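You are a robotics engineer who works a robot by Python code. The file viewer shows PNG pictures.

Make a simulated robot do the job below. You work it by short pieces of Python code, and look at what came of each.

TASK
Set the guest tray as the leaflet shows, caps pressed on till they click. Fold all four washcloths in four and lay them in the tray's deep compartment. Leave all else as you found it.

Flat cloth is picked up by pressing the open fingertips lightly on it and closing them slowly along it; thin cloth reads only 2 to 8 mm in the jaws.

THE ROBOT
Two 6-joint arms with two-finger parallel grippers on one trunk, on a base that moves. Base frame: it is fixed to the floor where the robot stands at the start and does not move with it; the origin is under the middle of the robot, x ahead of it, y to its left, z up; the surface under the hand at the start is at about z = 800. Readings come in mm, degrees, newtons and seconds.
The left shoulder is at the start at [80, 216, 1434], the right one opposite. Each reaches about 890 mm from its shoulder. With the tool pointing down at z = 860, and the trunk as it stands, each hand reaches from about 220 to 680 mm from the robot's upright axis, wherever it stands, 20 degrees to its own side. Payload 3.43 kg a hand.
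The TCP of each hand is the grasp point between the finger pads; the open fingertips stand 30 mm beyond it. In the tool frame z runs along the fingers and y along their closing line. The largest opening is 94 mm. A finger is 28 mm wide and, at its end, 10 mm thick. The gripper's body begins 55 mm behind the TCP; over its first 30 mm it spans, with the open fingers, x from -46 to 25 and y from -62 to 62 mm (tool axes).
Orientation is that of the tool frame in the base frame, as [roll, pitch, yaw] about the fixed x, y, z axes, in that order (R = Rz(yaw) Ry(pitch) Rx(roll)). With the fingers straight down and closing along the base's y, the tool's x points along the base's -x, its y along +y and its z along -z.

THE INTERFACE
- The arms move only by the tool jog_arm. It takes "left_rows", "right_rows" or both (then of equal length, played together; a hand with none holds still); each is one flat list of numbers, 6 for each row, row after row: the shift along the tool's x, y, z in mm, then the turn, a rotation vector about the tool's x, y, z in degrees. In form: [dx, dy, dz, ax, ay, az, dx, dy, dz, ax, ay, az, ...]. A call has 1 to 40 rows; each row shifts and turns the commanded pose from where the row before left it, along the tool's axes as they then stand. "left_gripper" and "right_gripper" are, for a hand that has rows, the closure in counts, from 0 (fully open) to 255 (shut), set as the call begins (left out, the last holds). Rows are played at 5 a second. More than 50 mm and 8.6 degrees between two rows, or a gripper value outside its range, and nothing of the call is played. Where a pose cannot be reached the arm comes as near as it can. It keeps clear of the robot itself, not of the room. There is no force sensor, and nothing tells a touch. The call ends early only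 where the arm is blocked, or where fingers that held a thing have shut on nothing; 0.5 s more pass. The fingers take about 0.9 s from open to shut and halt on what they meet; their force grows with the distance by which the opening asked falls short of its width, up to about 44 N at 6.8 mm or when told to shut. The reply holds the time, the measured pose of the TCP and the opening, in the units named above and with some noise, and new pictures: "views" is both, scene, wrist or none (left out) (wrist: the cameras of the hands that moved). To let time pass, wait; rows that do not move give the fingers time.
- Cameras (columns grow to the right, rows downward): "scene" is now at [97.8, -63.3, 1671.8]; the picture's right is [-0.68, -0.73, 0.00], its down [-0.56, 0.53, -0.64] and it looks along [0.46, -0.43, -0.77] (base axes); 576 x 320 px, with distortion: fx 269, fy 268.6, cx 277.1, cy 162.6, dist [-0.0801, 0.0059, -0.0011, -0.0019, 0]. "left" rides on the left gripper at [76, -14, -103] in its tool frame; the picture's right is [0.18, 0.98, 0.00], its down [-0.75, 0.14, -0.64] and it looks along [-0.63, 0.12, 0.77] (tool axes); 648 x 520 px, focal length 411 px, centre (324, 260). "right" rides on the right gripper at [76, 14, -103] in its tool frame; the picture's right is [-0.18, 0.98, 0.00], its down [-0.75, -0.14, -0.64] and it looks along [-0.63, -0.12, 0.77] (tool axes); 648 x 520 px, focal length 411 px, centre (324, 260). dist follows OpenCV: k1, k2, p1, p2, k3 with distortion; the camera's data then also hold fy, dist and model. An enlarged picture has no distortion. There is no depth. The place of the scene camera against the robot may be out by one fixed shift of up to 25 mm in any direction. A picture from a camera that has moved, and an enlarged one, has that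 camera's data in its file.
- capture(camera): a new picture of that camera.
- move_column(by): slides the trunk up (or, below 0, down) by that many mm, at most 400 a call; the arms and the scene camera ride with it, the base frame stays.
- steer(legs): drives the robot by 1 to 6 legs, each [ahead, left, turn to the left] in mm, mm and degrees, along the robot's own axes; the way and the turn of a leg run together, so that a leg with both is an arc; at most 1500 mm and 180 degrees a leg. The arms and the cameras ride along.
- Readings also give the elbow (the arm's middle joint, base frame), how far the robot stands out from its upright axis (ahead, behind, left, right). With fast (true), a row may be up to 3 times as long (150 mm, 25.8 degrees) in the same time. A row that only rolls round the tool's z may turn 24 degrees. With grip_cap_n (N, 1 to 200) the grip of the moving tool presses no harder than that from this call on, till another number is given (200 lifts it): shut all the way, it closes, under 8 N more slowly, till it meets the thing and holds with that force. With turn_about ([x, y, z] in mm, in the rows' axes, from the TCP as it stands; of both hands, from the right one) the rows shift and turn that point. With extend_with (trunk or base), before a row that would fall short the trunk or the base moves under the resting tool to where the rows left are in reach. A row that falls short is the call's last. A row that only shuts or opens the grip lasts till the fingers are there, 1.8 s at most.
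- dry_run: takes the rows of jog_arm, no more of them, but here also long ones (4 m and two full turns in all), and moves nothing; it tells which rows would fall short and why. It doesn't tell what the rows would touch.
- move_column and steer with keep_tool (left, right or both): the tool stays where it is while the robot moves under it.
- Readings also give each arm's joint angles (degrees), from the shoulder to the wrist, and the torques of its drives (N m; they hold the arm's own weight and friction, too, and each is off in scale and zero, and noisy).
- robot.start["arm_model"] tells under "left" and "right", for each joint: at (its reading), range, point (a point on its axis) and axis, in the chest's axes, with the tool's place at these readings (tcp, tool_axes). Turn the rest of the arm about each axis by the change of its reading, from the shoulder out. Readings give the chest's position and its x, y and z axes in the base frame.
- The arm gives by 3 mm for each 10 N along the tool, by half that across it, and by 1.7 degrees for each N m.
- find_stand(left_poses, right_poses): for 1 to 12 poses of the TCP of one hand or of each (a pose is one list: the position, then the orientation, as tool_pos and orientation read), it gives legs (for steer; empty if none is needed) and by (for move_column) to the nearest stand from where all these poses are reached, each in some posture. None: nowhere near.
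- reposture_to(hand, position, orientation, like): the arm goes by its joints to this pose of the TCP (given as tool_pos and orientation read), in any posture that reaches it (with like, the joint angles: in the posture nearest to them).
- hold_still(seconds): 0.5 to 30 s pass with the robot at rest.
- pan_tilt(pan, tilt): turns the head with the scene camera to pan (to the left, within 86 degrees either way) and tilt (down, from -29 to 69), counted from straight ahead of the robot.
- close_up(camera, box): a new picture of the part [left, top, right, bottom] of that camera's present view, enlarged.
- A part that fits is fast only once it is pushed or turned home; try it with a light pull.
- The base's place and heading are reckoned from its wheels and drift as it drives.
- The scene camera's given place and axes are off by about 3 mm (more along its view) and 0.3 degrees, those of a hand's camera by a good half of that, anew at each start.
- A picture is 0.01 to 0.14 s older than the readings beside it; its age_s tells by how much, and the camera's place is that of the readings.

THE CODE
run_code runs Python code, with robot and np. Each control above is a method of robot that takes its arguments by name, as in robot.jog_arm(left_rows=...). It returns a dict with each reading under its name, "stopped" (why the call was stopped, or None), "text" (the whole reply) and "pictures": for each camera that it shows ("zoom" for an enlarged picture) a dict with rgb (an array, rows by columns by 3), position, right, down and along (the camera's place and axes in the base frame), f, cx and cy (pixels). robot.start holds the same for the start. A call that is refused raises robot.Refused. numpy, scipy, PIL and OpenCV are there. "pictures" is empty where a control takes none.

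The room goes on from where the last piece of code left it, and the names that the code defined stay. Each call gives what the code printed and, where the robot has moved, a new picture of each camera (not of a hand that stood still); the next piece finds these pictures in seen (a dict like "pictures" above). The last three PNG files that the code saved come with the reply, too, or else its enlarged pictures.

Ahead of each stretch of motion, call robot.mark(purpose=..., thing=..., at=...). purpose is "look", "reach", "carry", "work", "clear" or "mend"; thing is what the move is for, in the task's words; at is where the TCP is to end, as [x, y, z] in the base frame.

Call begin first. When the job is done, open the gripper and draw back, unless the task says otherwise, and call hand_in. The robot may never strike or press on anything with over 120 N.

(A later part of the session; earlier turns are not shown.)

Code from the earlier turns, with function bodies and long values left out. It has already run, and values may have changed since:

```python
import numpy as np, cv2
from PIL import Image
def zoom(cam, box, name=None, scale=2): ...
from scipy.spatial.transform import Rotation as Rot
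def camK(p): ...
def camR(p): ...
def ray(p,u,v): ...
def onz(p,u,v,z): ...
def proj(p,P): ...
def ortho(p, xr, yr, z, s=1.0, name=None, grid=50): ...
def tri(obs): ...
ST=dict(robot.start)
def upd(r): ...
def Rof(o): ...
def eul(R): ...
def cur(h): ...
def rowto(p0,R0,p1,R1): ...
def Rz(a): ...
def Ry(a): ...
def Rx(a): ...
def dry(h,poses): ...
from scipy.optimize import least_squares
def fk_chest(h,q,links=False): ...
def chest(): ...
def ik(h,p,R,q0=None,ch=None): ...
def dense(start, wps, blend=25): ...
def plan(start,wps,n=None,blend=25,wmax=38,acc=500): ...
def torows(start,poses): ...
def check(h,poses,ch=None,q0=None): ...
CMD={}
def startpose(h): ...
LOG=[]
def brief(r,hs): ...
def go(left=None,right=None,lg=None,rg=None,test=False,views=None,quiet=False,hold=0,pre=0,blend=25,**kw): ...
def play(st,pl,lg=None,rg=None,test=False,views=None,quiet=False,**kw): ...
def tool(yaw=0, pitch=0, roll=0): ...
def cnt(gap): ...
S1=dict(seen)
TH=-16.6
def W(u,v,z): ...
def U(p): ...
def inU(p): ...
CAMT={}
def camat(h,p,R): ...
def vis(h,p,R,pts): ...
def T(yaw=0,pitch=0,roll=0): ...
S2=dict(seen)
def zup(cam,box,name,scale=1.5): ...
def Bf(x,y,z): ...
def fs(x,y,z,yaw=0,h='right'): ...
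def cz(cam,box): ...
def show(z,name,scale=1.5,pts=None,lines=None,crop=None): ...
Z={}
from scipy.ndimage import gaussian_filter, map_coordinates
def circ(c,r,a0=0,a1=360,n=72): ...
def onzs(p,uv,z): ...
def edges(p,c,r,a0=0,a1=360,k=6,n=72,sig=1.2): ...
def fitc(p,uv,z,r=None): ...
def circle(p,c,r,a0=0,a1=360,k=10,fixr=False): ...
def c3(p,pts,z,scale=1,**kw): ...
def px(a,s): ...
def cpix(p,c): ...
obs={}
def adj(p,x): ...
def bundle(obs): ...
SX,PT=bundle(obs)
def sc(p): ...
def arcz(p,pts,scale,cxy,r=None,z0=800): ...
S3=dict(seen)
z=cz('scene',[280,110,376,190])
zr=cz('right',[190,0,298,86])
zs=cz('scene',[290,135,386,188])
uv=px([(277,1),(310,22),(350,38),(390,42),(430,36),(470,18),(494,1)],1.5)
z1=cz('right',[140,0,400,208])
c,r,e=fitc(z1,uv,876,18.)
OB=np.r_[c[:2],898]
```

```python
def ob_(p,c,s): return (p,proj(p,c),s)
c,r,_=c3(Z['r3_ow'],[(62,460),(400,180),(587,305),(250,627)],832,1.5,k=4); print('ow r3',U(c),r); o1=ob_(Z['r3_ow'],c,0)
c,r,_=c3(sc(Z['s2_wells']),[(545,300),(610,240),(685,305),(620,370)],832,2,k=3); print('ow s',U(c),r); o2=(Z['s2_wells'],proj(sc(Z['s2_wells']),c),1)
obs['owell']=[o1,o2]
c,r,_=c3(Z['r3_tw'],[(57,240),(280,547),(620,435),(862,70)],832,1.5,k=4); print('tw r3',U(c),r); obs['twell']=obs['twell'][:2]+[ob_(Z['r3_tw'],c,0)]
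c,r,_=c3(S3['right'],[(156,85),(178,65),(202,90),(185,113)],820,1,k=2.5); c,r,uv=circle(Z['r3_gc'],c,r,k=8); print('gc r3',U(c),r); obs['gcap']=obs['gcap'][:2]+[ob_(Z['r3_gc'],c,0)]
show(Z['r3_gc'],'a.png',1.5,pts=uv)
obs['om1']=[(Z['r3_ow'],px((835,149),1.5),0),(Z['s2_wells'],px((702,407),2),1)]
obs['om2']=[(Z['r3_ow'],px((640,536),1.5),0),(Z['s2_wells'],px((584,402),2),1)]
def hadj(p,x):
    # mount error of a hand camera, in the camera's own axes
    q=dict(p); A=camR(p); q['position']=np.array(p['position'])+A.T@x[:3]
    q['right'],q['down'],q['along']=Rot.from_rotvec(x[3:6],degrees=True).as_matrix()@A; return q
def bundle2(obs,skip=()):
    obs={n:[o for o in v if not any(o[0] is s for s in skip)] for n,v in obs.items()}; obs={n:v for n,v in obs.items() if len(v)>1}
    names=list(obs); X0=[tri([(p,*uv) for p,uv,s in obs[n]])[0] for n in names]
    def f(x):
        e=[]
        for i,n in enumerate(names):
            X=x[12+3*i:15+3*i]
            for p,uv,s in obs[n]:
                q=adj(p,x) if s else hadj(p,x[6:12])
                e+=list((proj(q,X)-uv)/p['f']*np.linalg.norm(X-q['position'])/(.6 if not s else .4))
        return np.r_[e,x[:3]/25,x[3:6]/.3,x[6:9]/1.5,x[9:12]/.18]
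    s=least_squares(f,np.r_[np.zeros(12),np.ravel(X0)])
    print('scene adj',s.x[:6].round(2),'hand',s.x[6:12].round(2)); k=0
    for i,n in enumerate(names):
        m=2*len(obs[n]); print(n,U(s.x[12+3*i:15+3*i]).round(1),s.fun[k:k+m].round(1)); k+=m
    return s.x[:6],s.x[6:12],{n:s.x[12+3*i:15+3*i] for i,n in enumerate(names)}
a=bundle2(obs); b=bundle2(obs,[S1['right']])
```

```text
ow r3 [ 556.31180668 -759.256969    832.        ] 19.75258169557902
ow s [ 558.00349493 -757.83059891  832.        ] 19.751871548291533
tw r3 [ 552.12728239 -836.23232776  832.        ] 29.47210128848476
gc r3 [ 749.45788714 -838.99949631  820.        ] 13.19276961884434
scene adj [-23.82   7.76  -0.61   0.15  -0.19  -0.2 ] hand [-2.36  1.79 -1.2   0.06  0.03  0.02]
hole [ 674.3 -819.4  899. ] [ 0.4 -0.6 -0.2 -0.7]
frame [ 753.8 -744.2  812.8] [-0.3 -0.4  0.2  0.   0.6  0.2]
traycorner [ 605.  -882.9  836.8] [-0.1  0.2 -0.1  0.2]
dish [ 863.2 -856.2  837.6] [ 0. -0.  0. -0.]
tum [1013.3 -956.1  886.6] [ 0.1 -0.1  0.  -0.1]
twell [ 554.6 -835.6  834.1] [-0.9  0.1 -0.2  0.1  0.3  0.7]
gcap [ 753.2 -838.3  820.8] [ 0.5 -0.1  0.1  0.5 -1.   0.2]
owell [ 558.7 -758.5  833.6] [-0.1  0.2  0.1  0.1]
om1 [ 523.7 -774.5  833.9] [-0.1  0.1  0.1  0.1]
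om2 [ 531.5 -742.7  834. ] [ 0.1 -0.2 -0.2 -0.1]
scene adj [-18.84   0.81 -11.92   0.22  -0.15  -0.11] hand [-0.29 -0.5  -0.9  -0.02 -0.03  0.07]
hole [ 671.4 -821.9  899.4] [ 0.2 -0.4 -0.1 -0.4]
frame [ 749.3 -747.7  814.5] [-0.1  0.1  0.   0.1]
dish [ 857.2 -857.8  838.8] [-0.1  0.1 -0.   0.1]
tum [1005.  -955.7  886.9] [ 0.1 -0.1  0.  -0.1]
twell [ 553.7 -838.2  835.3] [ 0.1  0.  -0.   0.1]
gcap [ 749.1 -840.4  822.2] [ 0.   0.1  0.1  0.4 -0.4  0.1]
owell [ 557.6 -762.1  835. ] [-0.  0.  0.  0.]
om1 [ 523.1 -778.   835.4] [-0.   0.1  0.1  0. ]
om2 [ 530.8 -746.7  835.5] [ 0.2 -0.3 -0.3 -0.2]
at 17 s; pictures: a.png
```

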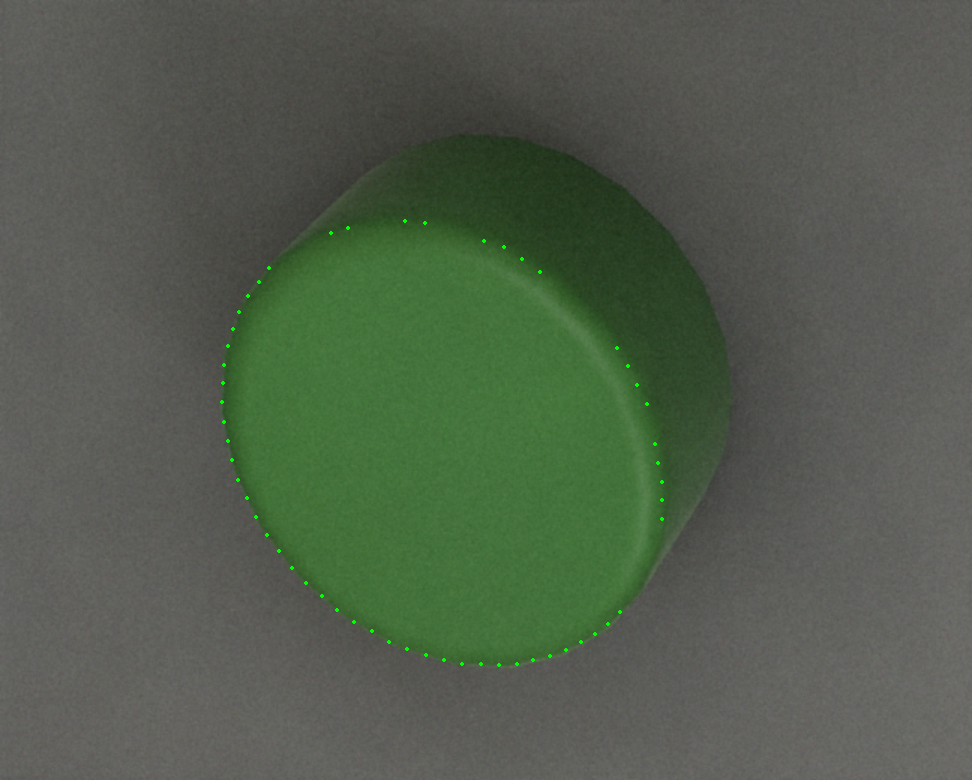

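```python
robot.mark(purpose='reach', thing='orange bottle', at=[float(OB[0]),float(OB[1]),870.])
r=go(right=[(np.r_[OB[:2],950]*.75+.25*CMD['right'][0],T(90),150),(np.r_[OB[:2],925],T(90),120)])
```

```text
t=18.1 stopped=None
 right: [404.2, -1053.0, 924.4] [-180.0, 0.0, -106.6] gap 62.1 q [12.8, 22.4, 0.0, 77.3, 0.0, -99.7, -101.7]
   tq [-0.16, 21.39, -0.27, 7.11, -0.1, 0.02, 0.16] err [-0.6 -0.8 -0.6] [-0. -0. -0.]
 right joints allow a turn about the tool's z of: [270.0, -70.0]
 chest [-47.7, -590.5, 1433.6]
at 18 s; pictures: scene, right
```

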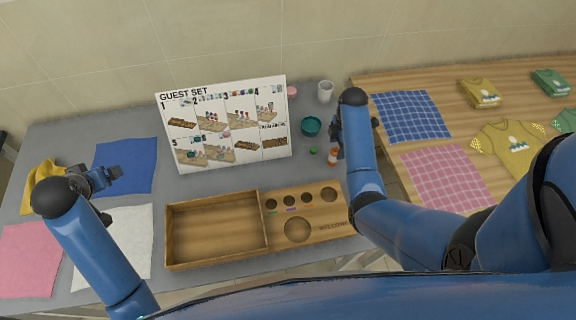

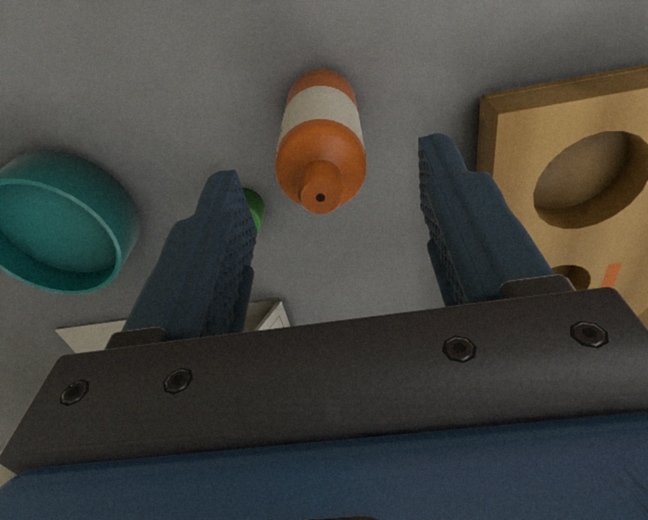

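```python
S4=dict(seen)
Z['r4_ob']=cz('right',[225,60,425,220]); Z['r4_tw']=cz('right',[468,85,648,229]); Z['r4_dish']=cz('right',[0,140,200,300])
def blob(z,uv0,rad=25):
    # centre of a dark spot
    g=z['rgb'].astype(float).max(2); u,v=int(uv0[0]),int(uv0[1]); w=g[max(v-rad,0):v+rad,max(u-rad,0):u+rad]
    m=(gaussian_filter(w,1)<(np.percentile(w,80)+w.min())/2*.8).astype(np.uint8)
    n,l,st,ce=cv2.connectedComponentsWithStats(m); i=1+np.argmin(np.linalg.norm(ce[1:]-rad,axis=1)+1000*(st[1:,4]<8))
    return ce[i]+[max(u-rad,0),max(v-rad,0)]
def totool(P,h='right'):
    p,R=cur(h); return R.T@(np.asarray(P)-p)
hb=blob(Z['r4_ob'],proj(Z['r4_ob'],onz(S4['right'],320,198,898)))
H=onz(Z['r4_ob'],*hb,898.5); print('hole',U(H),totool(H))
show(Z['r4_ob'],'a.png',1.5,pts=[hb],lines=[circ(np.r_[H[:2],h],18,n=40) for h in (801,871)])
show(Z['r4_tw'],'b.png',1.5)
c,r,_=c3(S4['right'],[(534,200),(600,131),(645,140),(565,228)],834,1,k=3); c,r,_=circle(Z['r4_tw'],c,r,k=5); print('tw',U(c),r); obs['twell']=obs['twell'][:3]+[ob_(Z['r4_tw'],c,0)]
c,r,_=circle(Z['r4_dish'],PT['dish']+[0,0,1],42,k=10); print('dish',U(c),r); show(Z['r4_dish'],'c.png',1.5,pts=_); 
```

```text
hole [ 688.55512586 -893.16617001  898.5       ] [-0.47226279 -0.37129038 25.9       ]
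tw [ 553.60545539 -836.31805353  834.        ] 29.225718133346245
dish [ 860.23235316 -855.4474052   837.13468293] 40.290973886283496
at 18 s; pictures: a.png, b.png, c.png
```

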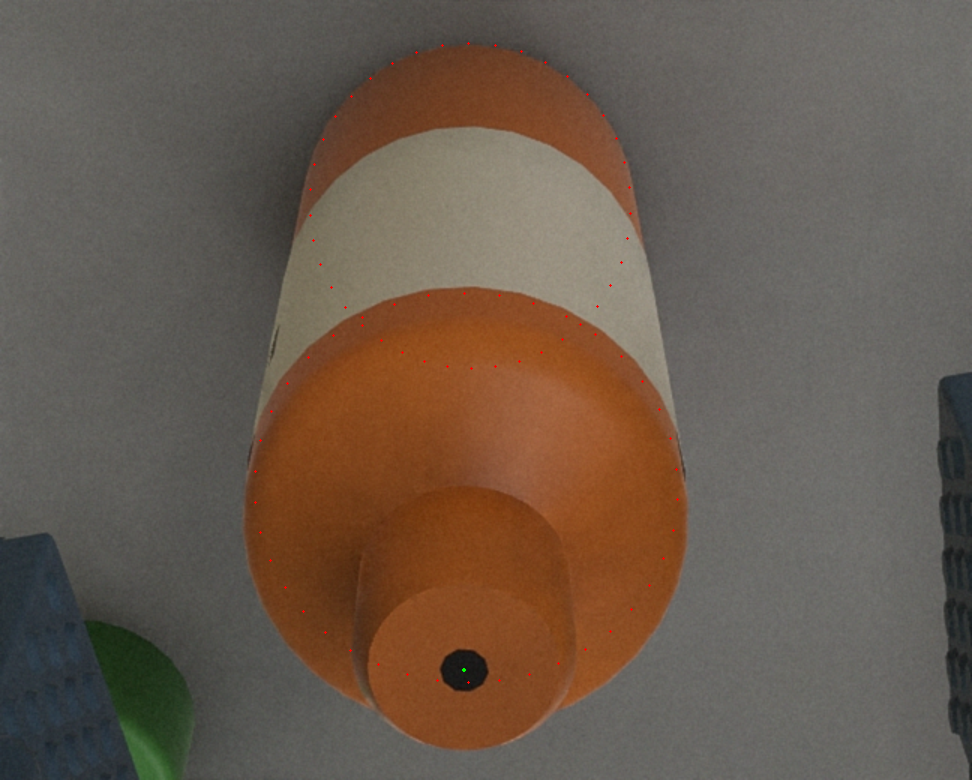

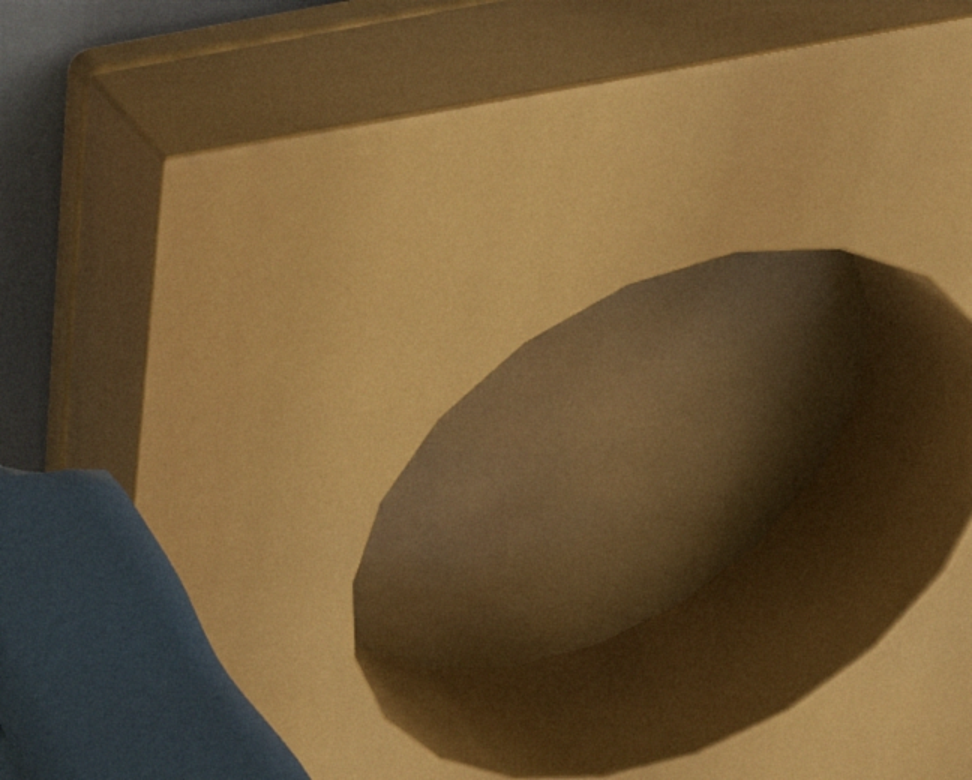

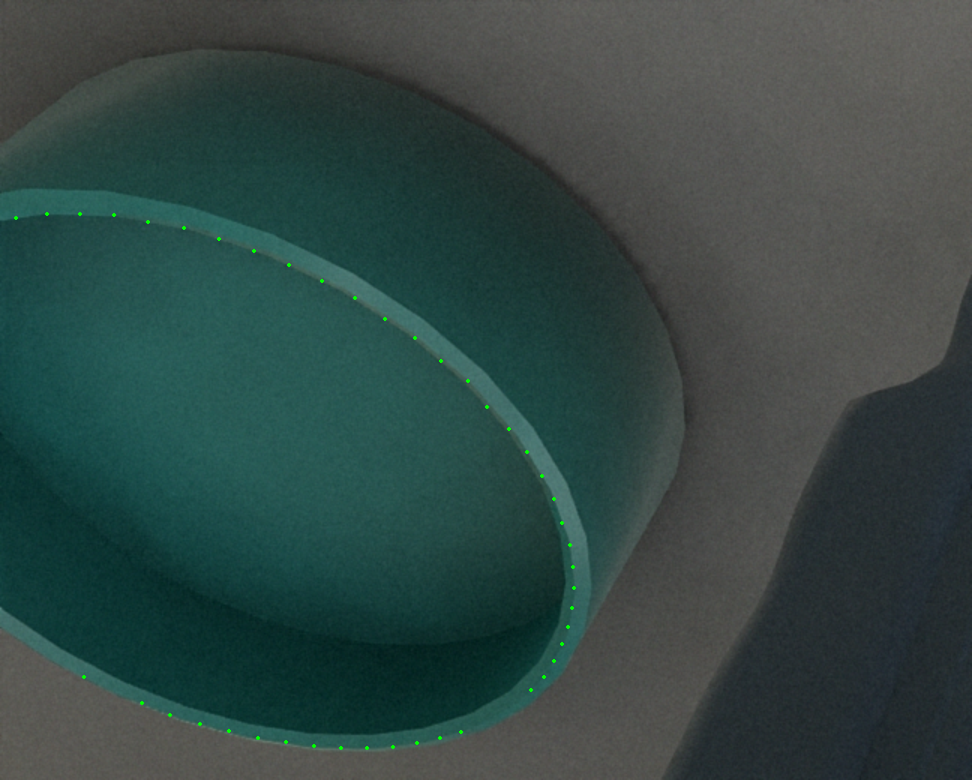

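```python
r=go(right=[(np.r_[OB[:2],872],T(90),120)],quiet=True)
r=go(right=[],rg=255,grip_cap_n=25)
z=cz('right',[225,160,425,320]); 
hb=blob(z,proj(z,np.r_[OB[:2],898.5]),60)
H=onz(z,*hb,898.5); print('hole',U(H),totool(H)); Z['r5_ob']=z
show(z,'a.png',1.5,pts=[hb])
```

```text
t=21.1 stopped=None
 right: [404.3, -1053.4, 871.2] [179.9, 0.0, -106.6] gap 36.5 q [12.9, 22.8, 0.0, 67.1, -0.1, -89.9, -101.7]
   tq [0.12, 22.16, -0.17, 6.45, -0.01, 0.17, 0.13] err [-0.5 -1.2 -0.8] [ 0.   0.1 -0. ]
 right joints allow a turn about the tool's z of: [270.0, -70.0]
 chest [-47.9, -590.3, 1433.6]
hole [ 684.72461647 -893.82957262  898.5       ] [ -0.16362038   3.71696849 -27.29355424]
at 21 s; pictures: scene, right, a.png
```

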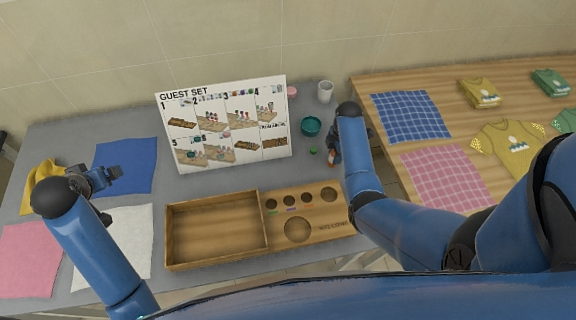

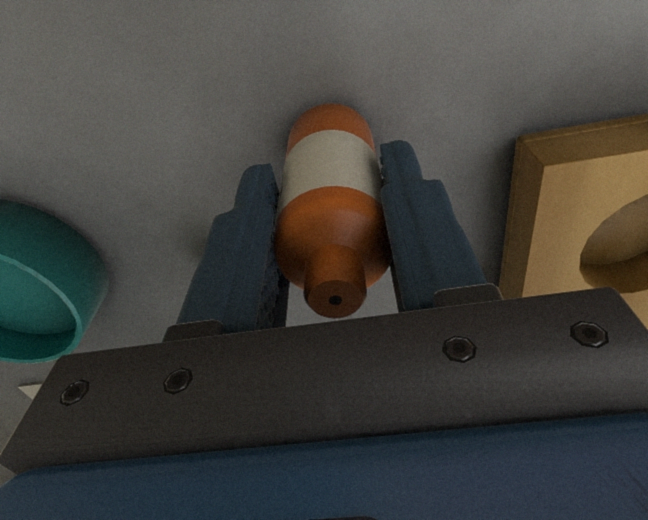

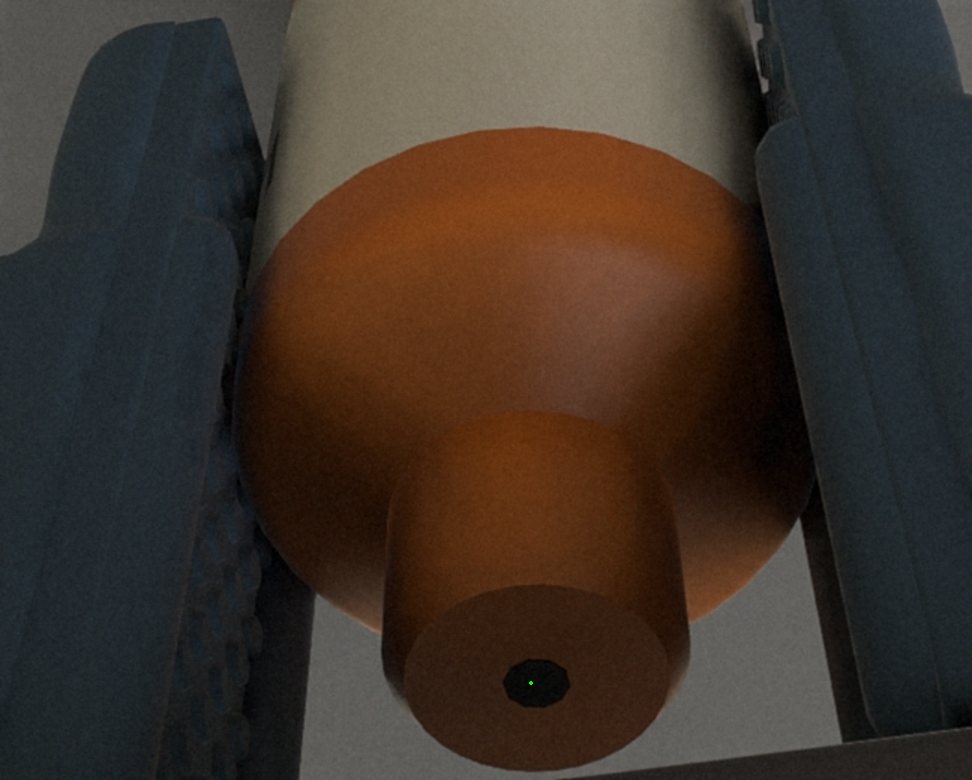

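```python
S5=dict(seen)
def tile(ims,name,cols=2):
    h=max(i.shape[0] for i in ims); w=max(i.shape[1] for i in ims); rows=(len(ims)+cols-1)//cols
    A=np.zeros((rows*h,cols*w,3),np.uint8)
    for k,i in enumerate(ims): A[k//cols*h:k//cols*h+i.shape[0],k%cols*w:k%cols*w+i.shape[1]]=i
    Image.fromarray(A).save(name)
def screw(cam,u,v):
    z=cz(cam,[u-54,v-43,u+54,v+43] if u>54 and u<594 else [max(min(u-54,540),0),v-43,max(min(u-54,540),0)+108,v+43])
    full=dict(z); full.update(f=411.2,cx=324.,cy=260.)
    uv0=(np.array([u,v])-[324,260])*z['f']/411.2+[z['cx'],z['cy']]
    g=gaussian_filter(z['rgb'].astype(float).mean(2),1.5)
    bg=np.median(g[int(uv0[1])-110:int(uv0[1])+110,max(int(uv0[0])-130,0):int(uv0[0])+130])
    m=(g<bg*.7).astype(np.uint8); yy,xx=np.mgrid[:m.shape[0],:m.shape[1]]; m[(xx-uv0[0])**2+(yy-uv0[1])**2>135**2]=0
    m=cv2.morphologyEx(m,cv2.MORPH_OPEN,np.ones((3,3),np.uint8))
    hull=cv2.convexHull(np.argwhere(m)[:,::-1].astype(np.int32)); M=cv2.moments(hull); c=np.array([M['m10'],M['m01']])/M['m00']
    im=np.clip(z['rgb']*2.,0,255).astype(np.uint8).copy(); cv2.polylines(im,[hull],True,(0,255,0),1)
    return (c-[z['cx'],z['cy']])/z['f'],im
res=[screw('right',*a) for a in ((75,392),(178,381),(459,349),(589,334))]
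tile([r_[1] for r_ in res],'a.png')
SCR={'right':np.array([r_[0] for r_ in res])}
print(SCR['right']*411.2+[324,260])
D=np.c_[SCR['right'],np.ones(4)]@CAMT['right'][1]
print(D/np.hypot(D[:,0],D[:,2])[:,None])
ims=[]
for S in (S2,S4,S5):
    ims.append(np.array(Image.fromarray(np.clip(S['right']['rgb'][110:200,150:510]*1.6,0,255).astype(np.uint8)).resize((1440,360),Image.BICUBIC)))
tile(ims,'b.png',1)
```

```text
[[ 74.59575838 392.72343262]
 [177.95316508 381.04766449]
 [459.2671775  349.20586751]
 [589.15396737 334.51006849]]
[[-0.80736256 -0.80557941  0.59005567]
 [-0.80717137 -0.5226714   0.59031719]
 [-0.80662507  0.16315389  0.59106344]
 [-0.80640865  0.44411956  0.59135867]]
at 21 s; pictures: a.png, b.png
```

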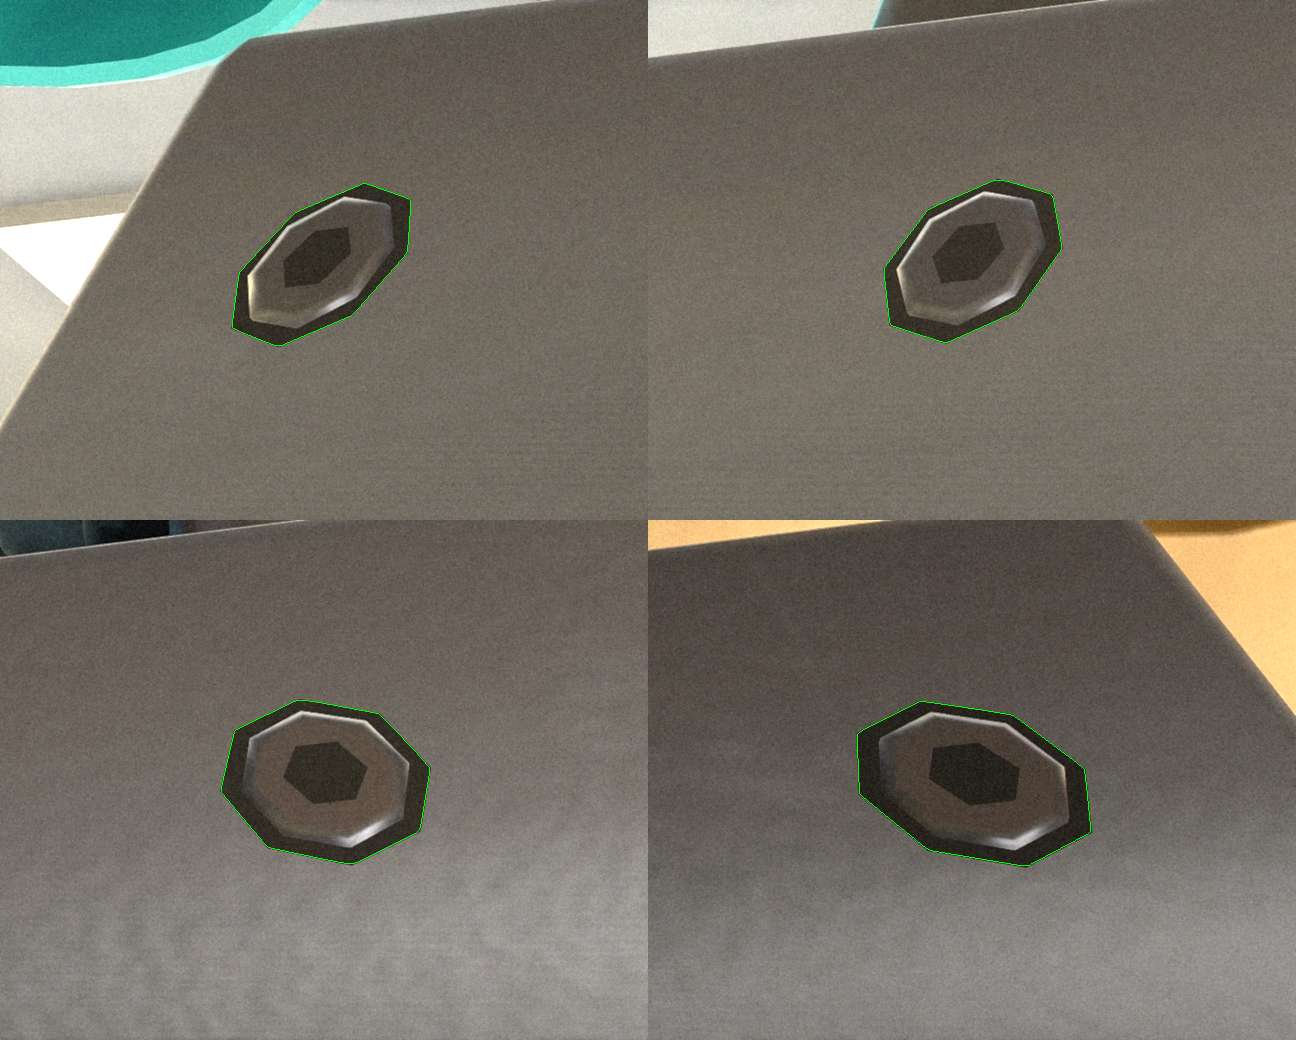

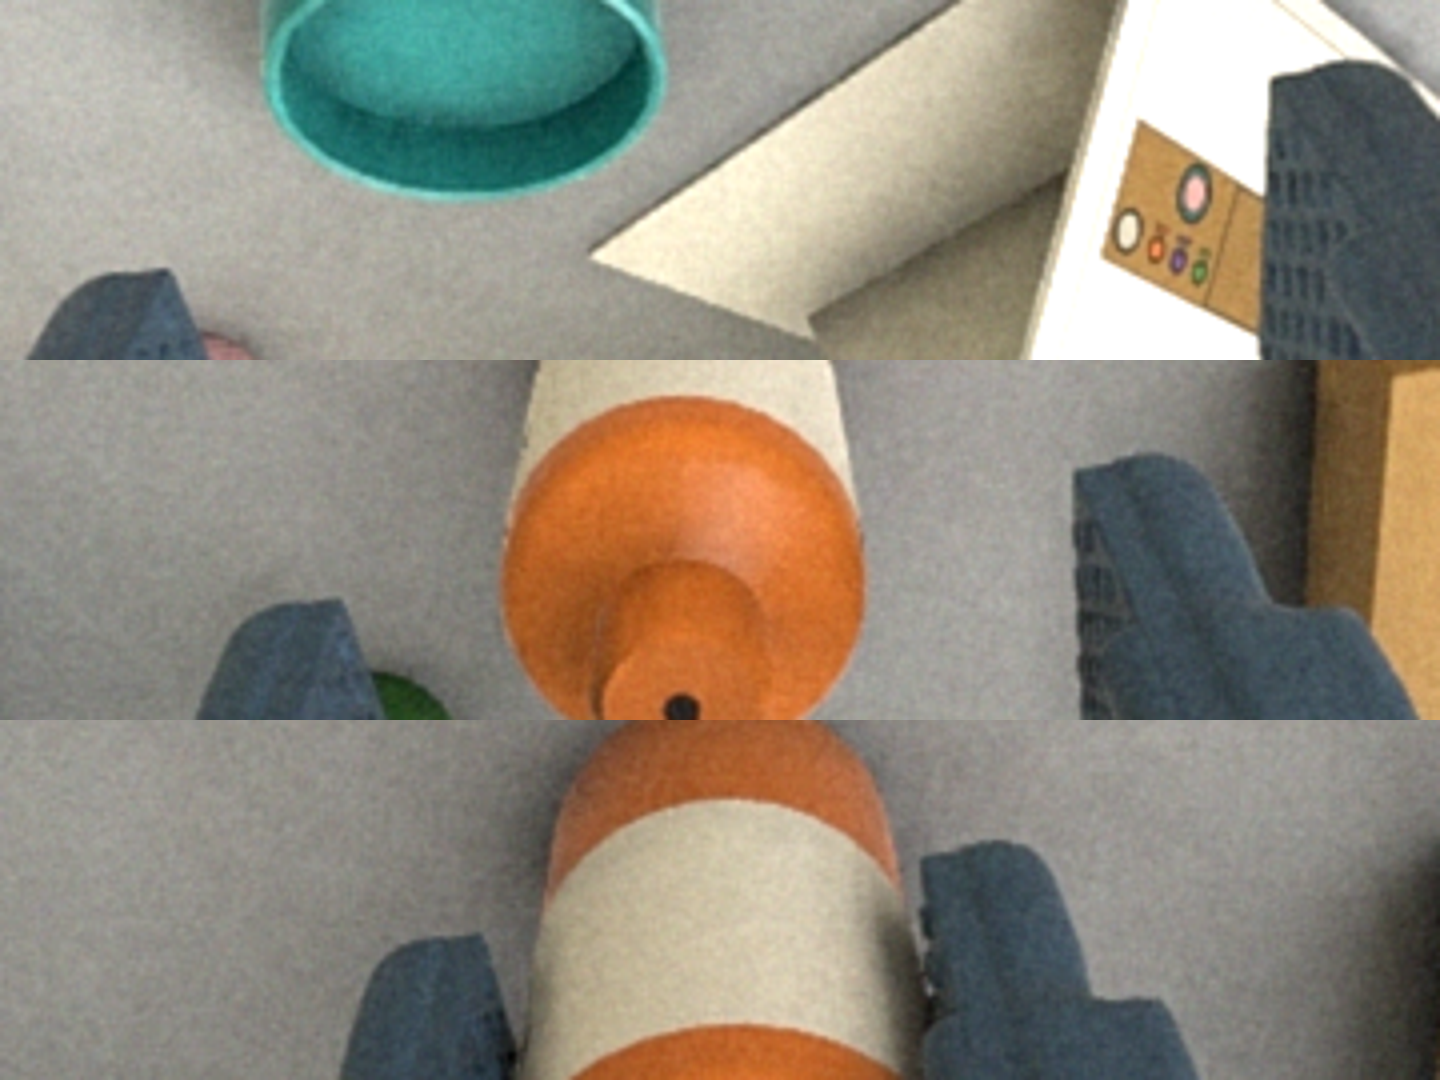

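```python
tips={94.1:((192,177),(468,129.5)),62.1:((235.75,169.75),(418.5,137.25)),36.5:((270.75,163.75),(380.25,144.25))}
A=CAMT['right'][1]; rows=[]
for g,(a,b) in tips.items():
    D=np.c_[(np.array([a,b])-[324,260])/411.2,np.ones(2)]@A; D/=np.hypot(D[:,0],D[:,2])[:,None]
    print(g,D.round(4).tolist(),'mid',D[:,1].mean(),'w',D[1,1]-D[0,1]); rows.append((g,D[1,1]-D[0,1],D[:,1].mean()))
rows=np.array(rows); k=np.polyfit(rows[:,1],rows[:,0],1); print('dist, offset',k,'y',-rows[:,2]*k[0], 'tip corner x,z',CAMT['right'][0][[0,2]]+k[0]*D[:,[0,2]].mean(0))
z=cz('right',[225,80,425,240]); show(z,'a.png',1.5); Z['r5_lo']=z
for nm,pts,zz in (('hole',[(536,683)],898.5),):
    print(totool(onz(Z['r5_ob'],*px(pts[0],1.5),zz)))
c,r,uv=c3(Z['r5_ob'],[(540,127),(400,157),(290,228),(680,158),(750,205)],870,1.5,k=3,a0=TH-90-70,a1=TH-90+70); print('label top',totool(c),r)
```

```text
94.1 [[-0.4251, -0.4114, 0.9052], [-0.4262, 0.2507, 0.9046]] mid -0.08037165407129393 w 0.6621033883812982
62.1 [[-0.4259, -0.2992, 0.9048], [-0.4245, 0.1398, 0.9054]] mid -0.07969700207006156 w 0.439071508421446
36.5 [[-0.426, -0.2115, 0.9047], [-0.4251, 0.0518, 0.9051]] mid -0.07984800757954166 w 0.26325953007020364
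dist, offset [144.37611489  -1.43058052] y [11.60374716 11.50634353 11.52814512] tip corner x,z [15.71516813 27.1804727 ]
[ -0.23536328   3.98111428 -27.29309322]
label top [-1.265569    3.7755463   1.20659141] 18.878286572586667
at 21 s; pictures: a.png
```

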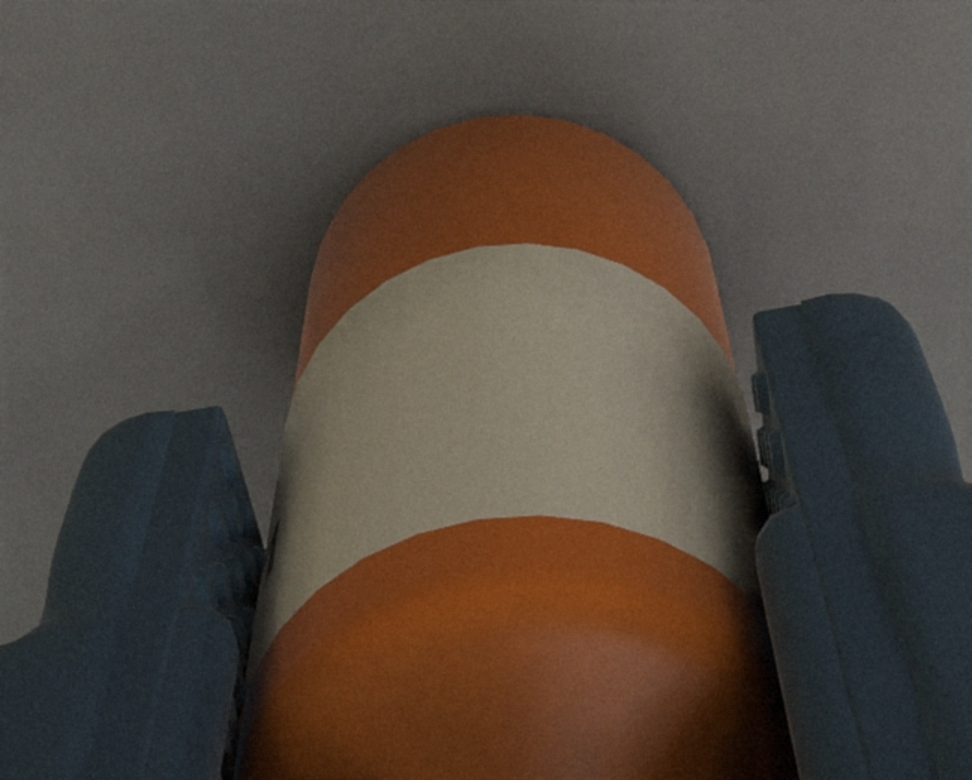

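```python
def toolof(p,h='right'):
    R=camR(p).T@CAMT[h][1]; return np.array(p['position'])-R@CAMT[h][0], R
obs['traycorner']=obs['traycorner'][:2]+[(Z['r4_tw'],px((163,156),1.5),0)]
obs['hole2']=[(Z['r4_ob'],px((464,670),1.5),0)]
def bundle2(obs,skip=()):
    obs={n:[o for o in v if not any(o[0] is s for s in skip)] for n,v in obs.items()}; obs={n:v for n,v in obs.items() if len(v)>1}
    names=list(obs); X0=[tri([(p,*uv) for p,uv,s in obs[n]])[0] for n in names]
    def f(x):
        e=[]
        for i,n in enumerate(names):
            X=x[12+3*i:15+3*i]
            for p,uv,s in obs[n]:
                q=adj(p,x) if s else hadj(p,x[6:12])
                e+=list((proj(q,X)-uv)/p['f']*np.linalg.norm(X-q['position'])/(.6 if not s else .4))
        return np.r_[e,x[:3]/25,x[3:6]/.3,x[6:9]/1.5,x[9:12]/.12,((CAMT['right'][1].T@x[6:9])[1]+2.45)/.2]
    s=least_squares(f,np.r_[np.zeros(12),np.ravel(X0)])
    print('scene adj',s.x[:6].round(2),'hand',(CAMT['right'][1].T@s.x[6:9]).round(2),s.x[9:12].round(2)); k=0
    for i,n in enumerate(names):
        m=2*len(obs[n]); print(n,U(s.x[12+3*i:15+3*i]).round(1),s.fun[k:k+m].round(1)); k+=m
    return s.x[:6],s.x[6:12],{n:s.x[12+3*i:15+3*i] for i,n in enumerate(names)}
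SX,HXr,PT=bundle2(obs)
HX={'right':HXr,'left':np.zeros(6)}
def hc(p,h='right'): return hadj(p,HX[h])
WL={}
for nm,pts in (('g',[(123,385),(195,317),(266,380),(195,449)]),('p',[(335,345),(403,278),(477,340),(410,409)]),('o',[(545,300),(610,240),(685,305),(620,370)])):
    c,r,_=c3(sc(Z['s2_wells']),pts,PT['owell'][2],2,k=3); WL[nm]=c; print(nm,U(c).round(1),round(r,1))
c,r,_=c3(sc(Z['s2_w2']),[(286,340),(450,191),(610,360),(460,511)],PT['owell'][2],2,k=3); WL['d']=c; WL['t']=PT['twell']; print('dishwell',U(c),r)
H=onz(hc(Z['r4_ob']),*px((464,670),1.5),PT['hole'][2]); print(U(H), arcz(hc(Z['r4_ob']),[(468,45),(385,68),(560,70),(335,116),(605,116)],1.5,H))
p,R=toolof(Z['r5_ob']); print(R.T@(onz(hc(Z['r5_ob']),*px((536,683),1.5),PT['hole'][2])-p))
```

```text
scene adj [-24.27   7.57  -5.    -0.    -0.18  -0.1 ] hand [-0.59 -2.44 -1.98] [ 0.04 -0.01  0.01]
hole [ 674.4 -819.   899.1] [ 0.4 -0.8 -0.3 -0.8]
frame [ 753.6 -744.1  813.1] [-0.4 -0.4  0.2  0.   0.6  0.2]
traycorner [ 606.8 -883.   834.7] [-1.   0.1 -0.9 -0.2  0.6  0. ]
dish [ 863.3 -855.7  837.6] [ 0. -0.  0. -0.]
tum [1013.7 -955.4  886.3] [ 0.3 -0.3  0.2 -0.3]
twell [ 554.9 -835.2  834.6] [-0.2  0.6 -0.1  0.2 -0.3  1.1  0.7 -1.1]
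gcap [ 753.2 -837.9  821. ] [ 0.6 -0.   0.3  0.8 -1.5  0.4]
owell [ 558.9 -758.5  834.2] [-0.2  0.3  0.3  0.2]
om1 [ 524.  -774.5  834.6] [-0.2  0.3  0.3  0.2]
om2 [ 531.8 -742.8  834.7] [ 0.1 -0.1 -0.1 -0. ]
g [ 558.6 -638.5  834.2] 19.7
p [ 558.8 -698.4  834.2] 19.8
o [ 559.  -758.4  834.2] 19.8
dishwell [ 458.3981344  -703.38437     834.18066586] 43.23631662854043
[ 691.16531604 -891.62916062  899.08528808] (array([802.2,  18.5]), array([-0.1, -0. ,  0.1, -0. , -0. ]))
[ -1.6567783   -0.13702733 -28.11683952]
at 21 s; pictures: none, as the robot has not moved
```

```python
CMD['right']=(CMD['right'][0]+[-.5,-1.3,-.6],CMD['right'][1])
p0=CMD['right'][0]
tg=np.r_[WL['o'][:2],914]-T(90)@np.array([-1.5,0,0])
robot.mark(purpose='carry', thing='orange bottle', at=[float(tg[0]),float(tg[1]),885.])
wp=[(p0+[0,0,62],T(90),140,35),(tg+[0,0,20],T(90),200,20),(tg,T(90),80)]
go(right=wp,test=True)
r=go(right=wp)
```

```text
right: err 0.0 qmin [  -4.    0.    0.   70.    0. -109. -102.] qmax [ 13.  23.   0. 107.   0. -92. -85.] elbow min z [   9. -827. 1072.]
9 rows; every row is in reach
t=23.5 stopped=None
 right: [318.9, -887.5, 913.7] [179.9, 0.0, -106.7] gap 36.2 q [-4.5, 0.1, 0.0, 105.0, 0.0, -105.3, -84.4]
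   tq [0.43, 12.31, -0.25, 7.1, -0.06, -0.03, 0.1] err [ 0.3  0.4 -0.3] [ 0.   0.1 -0.1]
 right joints allow a turn about the tool's z of: [250.0, -80.0]
 chest [-47.7, -590.4, 1433.6]
at 23 s; pictures: scene, right
```

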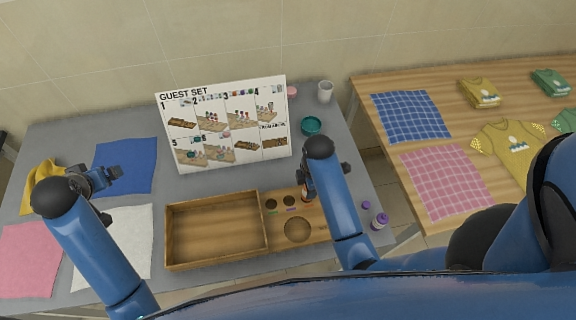

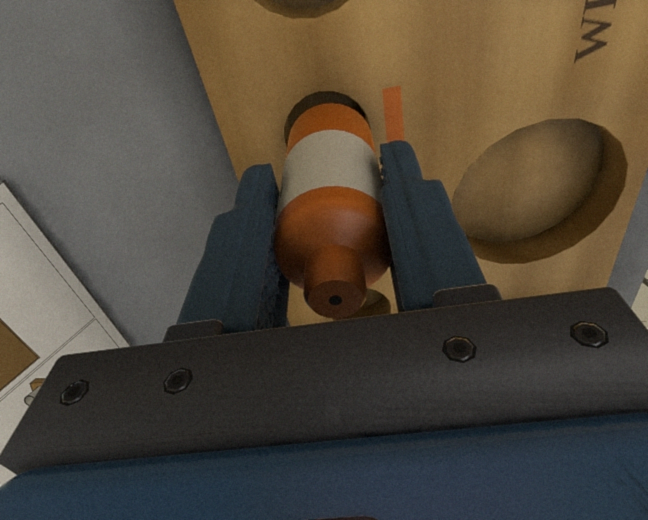

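```python
S6=dict(seen)
z=cz('right',[270,70,400,174]); Z['r6']=z; zc_=hc(z)
p,R=toolof(z)
zb_=p[2]-871.0+801.5
cw,rw,uvw=circle(zc_,WL['o'],19.75,TH-90-75,TH-90+60,k=14,fixr=True)
cb,rb,uvb=circle(zc_,np.r_[(p+R@[-1.5,0,0])[:2],zb_+.5],18.3,TH-90-55,TH-90+55,k=14,fixr=True)
print('well',U(cw).round(2),'bottle',U(cb).round(2),'tcp',U(p).round(2))
show(z,'a.png',1.5,pts=np.r_[uvw,uvb])
Z['r6_dw']=cz('right',[440,100,648,267])
c,r,uv=circle(hc(Z['r6_dw']),WL['d'],43.2,k=10); print('dishwell',U(c),r); WL['d2']=c
Z['s6_pb']=cz('scene',[330,190,426,243]); show(Z['s6_pb'],'b.png',2)
```

```text
well [ 559.32 -758.13  834.18] bottle [ 558.1  -757.5   844.37] tcp [ 557.77 -758.8   913.37]
dishwell [ 458.9499593  -702.52390174  834.18066586] 43.488491544727225
at 23 s; pictures: a.png, b.png
```

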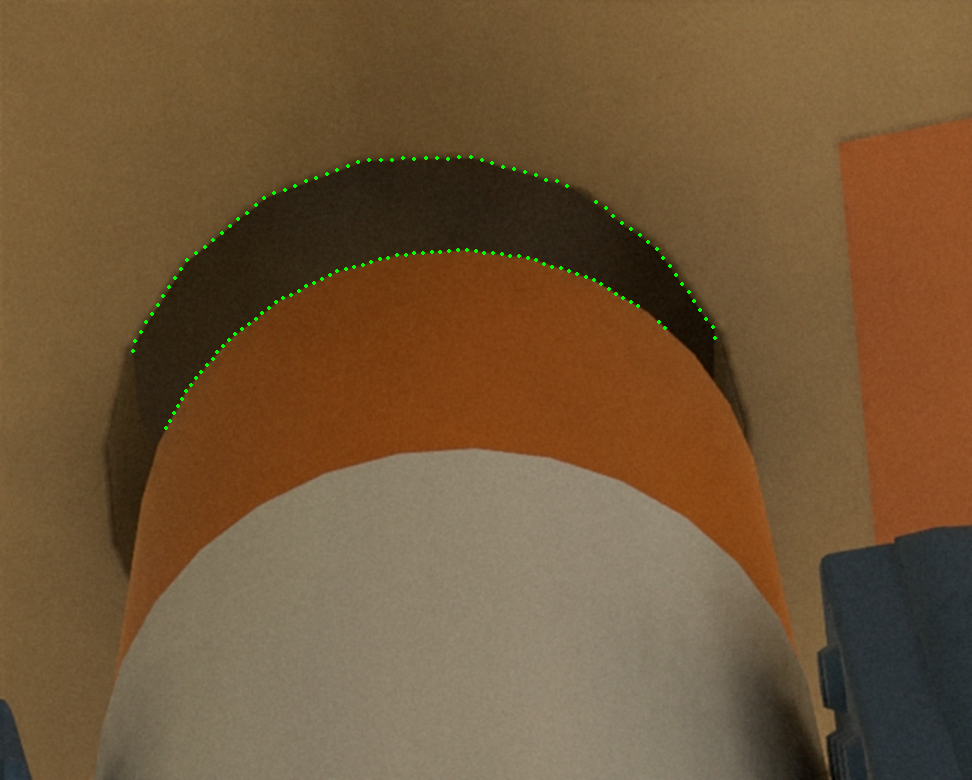

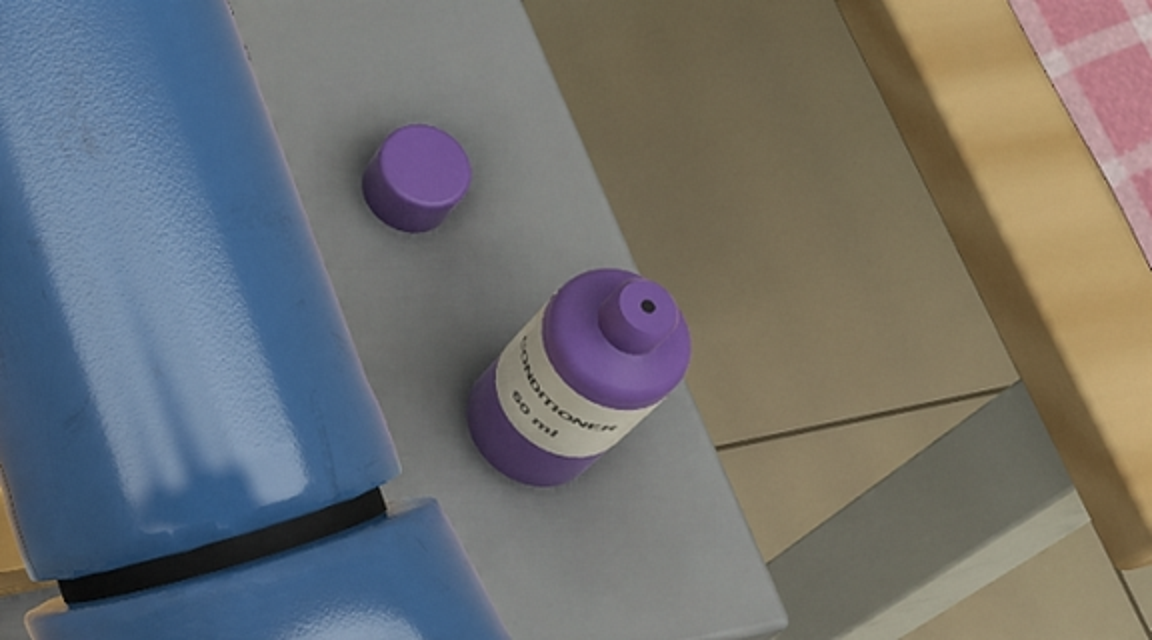

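```python
d=np.r_[(cw-cb)[:2],0]; p0=CMD['right'][0]+d
WL['o']=cw
r=go(right=[(p0+[0,0,-5],T(90),40,2),(np.r_[p0[:2],883.5],T(90),40)])
z=cz('right',[225,60,425,220]); show(z,'a.png',1.2)
```

```text
t=24.8 stopped=None
 right: [319.8, -888.6, 883.6] [179.9, -0.1, -106.7] gap 36.2 q [-4.3, -0.2, 0.0, 100.0, -0.1, -99.9, -84.5]
   tq [-0.2, 12.29, -0.13, 7.21, -0.04, 0.07, 0.15] err [0.2 0.3 0.1] [-0.1  0.1 -0.1]
 right joints allow a turn about the tool's z of: [250.0, -80.0]
 chest [-47.6, -590.5, 1433.6]
at 25 s; pictures: scene, right, a.png
```

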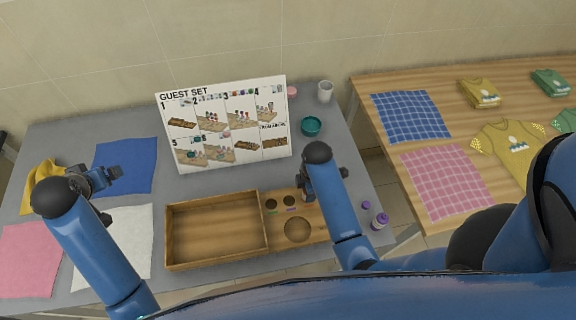

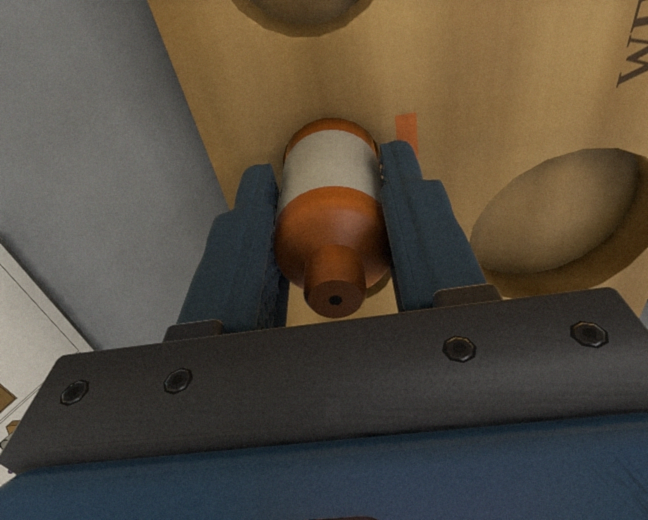

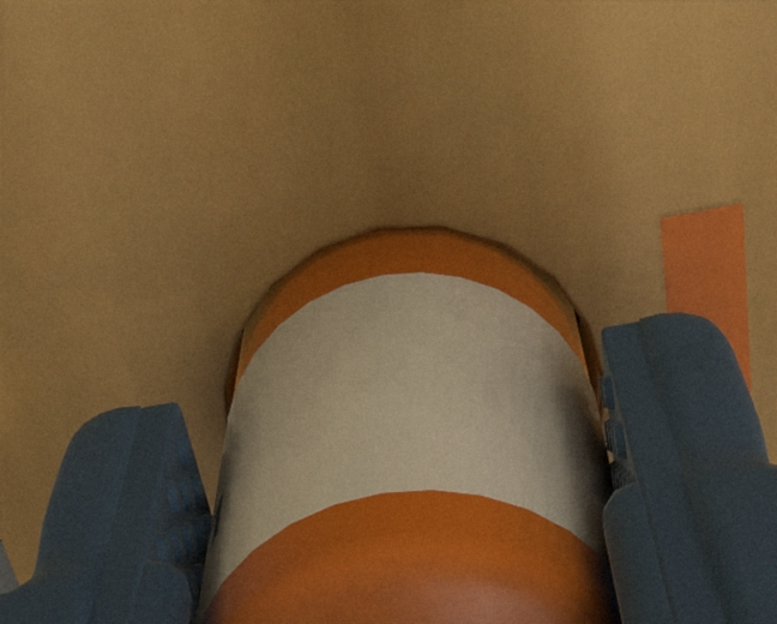

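```python
PB=onz(sc(Z['s6_pb']),*px((648,306),2),899); print(U(PB), arcz(sc(Z['s6_pb']),[(540,486),(490,465),(470,420),(580,472)],2,PB))
c,r,_=c3(sc(Z['s6_pb']),[(381,160),(420,124),(471,170),(430,207)],821,2,k=2.5); PC=c; print(U(PC),r)
col=np.array([Bf(x,y,z) for z in (500,650,800) for x,y in ((50,0),(0,-100),(-100,0),(-200,0))])
for yaw in (90,110,125):
  for pit in (0,12):
    P_=np.r_[PB[:2],950]; cm=camat('right',P_,T(yaw,pit)); q,e=ik('right',P_,T(yaw,pit))
    print(yaw,pit,round(e,1),q.round(),proj(cm,col).round().tolist())
```

```text
[ 424.8616913  -962.64777537  899.        ] (array([802.5,  17.4]), array([-0.1,  0.3, -0.3,  0.1]))
[ 500.57034457 -954.71703825  821.        ] 12.988471389272018
90 0 0.0 [  39.  -11.    0.  123.    0. -112. -128.] [[514.0, 235.0], [554.0, 178.0], [610.0, 220.0], [677.0, 210.0], [552.0, 300.0], [607.0, 238.0], [669.0, 284.0], [752.0, 273.0], [609.0, 396.0], [690.0, 333.0], [760.0, 381.0], [868.0, 369.0]]
90 12 13.3 [  45.   -9.    0.  119.   10. -115. -130.] [[506.0, 161.0], [552.0, 100.0], [603.0, 144.0], [672.0, 131.0], [538.0, 228.0], [598.0, 167.0], [653.0, 210.0], [734.0, 198.0], [583.0, 321.0], [666.0, 265.0], [723.0, 303.0], [822.0, 291.0]]
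110 0 0.0 [  39.  -11.    0.  123.    0. -112. -148.] [[426.0, 274.0], [473.0, 234.0], [505.0, 283.0], [556.0, 289.0], [445.0, 340.0], [503.0, 298.0], [537.0, 349.0], [596.0, 355.0], [471.0, 435.0], [548.0, 394.0], [583.0, 444.0], [655.0, 449.0]]
110 12 21.1 [  43.   -9.    0.  118.    6. -115. -149.] [[416.0, 202.0], [465.0, 160.0], [493.0, 208.0], [543.0, 213.0], [433.0, 268.0], [491.0, 228.0], [520.0, 274.0], [576.0, 277.0], [455.0, 356.0], [528.0, 321.0], [555.0, 360.0], [619.0, 362.0]]
125 0 0.0 [  39.  -11.    0.  123.    0. -112. -163.] [[362.0, 288.0], [413.0, 258.0], [430.0, 310.0], [473.0, 323.0], [368.0, 354.0], [430.0, 323.0], [448.0, 376.0], [496.0, 389.0], [377.0, 448.0], [454.0, 419.0], [473.0, 468.0], [529.0, 480.0]]
125 12 24.7 [  41.   -8.    0.  118.    4. -115. -163.] [[351.0, 216.0], [403.0, 186.0], [419.0, 236.0], [460.0, 247.0], [359.0, 282.0], [419.0, 253.0], [434.0, 299.0], [479.0, 310.0], [368.0, 369.0], [440.0, 344.0], [454.0, 382.0], [504.0, 390.0]]
at 25 s; pictures: none, as the robot has not moved
```

```python
robot.mark(purpose='clear', thing='orange bottle', at=[float(x) for x in CMD['right'][0]+[0,0,70]])
r=go(right=[],rg=cnt(60),quiet=True)
p0=CMD['right'][0]
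robot.mark(purpose='reach', thing='purple bottle', at=[float(PB[0]),float(PB[1]),872.])
wp=[(np.r_[p0[:2],972],T(90),160,25),(np.r_[PB[:2],958],T(105),220,15),(np.r_[PB[:2],940],T(105),120)]
go(right=wp,test=True)
r=go(right=wp)
```

```text
right: err 1.8 qmin [  -4.  -11.    0.  102.    0. -115. -143.] qmax [  39.    1.    0.  124.    0. -102.  -85.] elbow min z [ -30. -819. 1070.]
11 rows; every row is in reach
t=28.5 stopped=None
 right: [132.4, -1043.7, 940.2] [-179.8, 0.1, -91.9] gap 60.2 q [39.0, -11.4, 0.0, 121.5, 0.2, -110.0, -142.6]
   tq [-0.46, 6.56, 0.04, 6.47, -0.08, 0.12, 0.14] err [0.3 0.2 0.2] [ 0.1 -0.2 -0.3]
 right joints allow a turn about the tool's z of: [310.0, -30.0]
 chest [-47.7, -590.3, 1433.6]
at 28 s; pictures: scene, right
```

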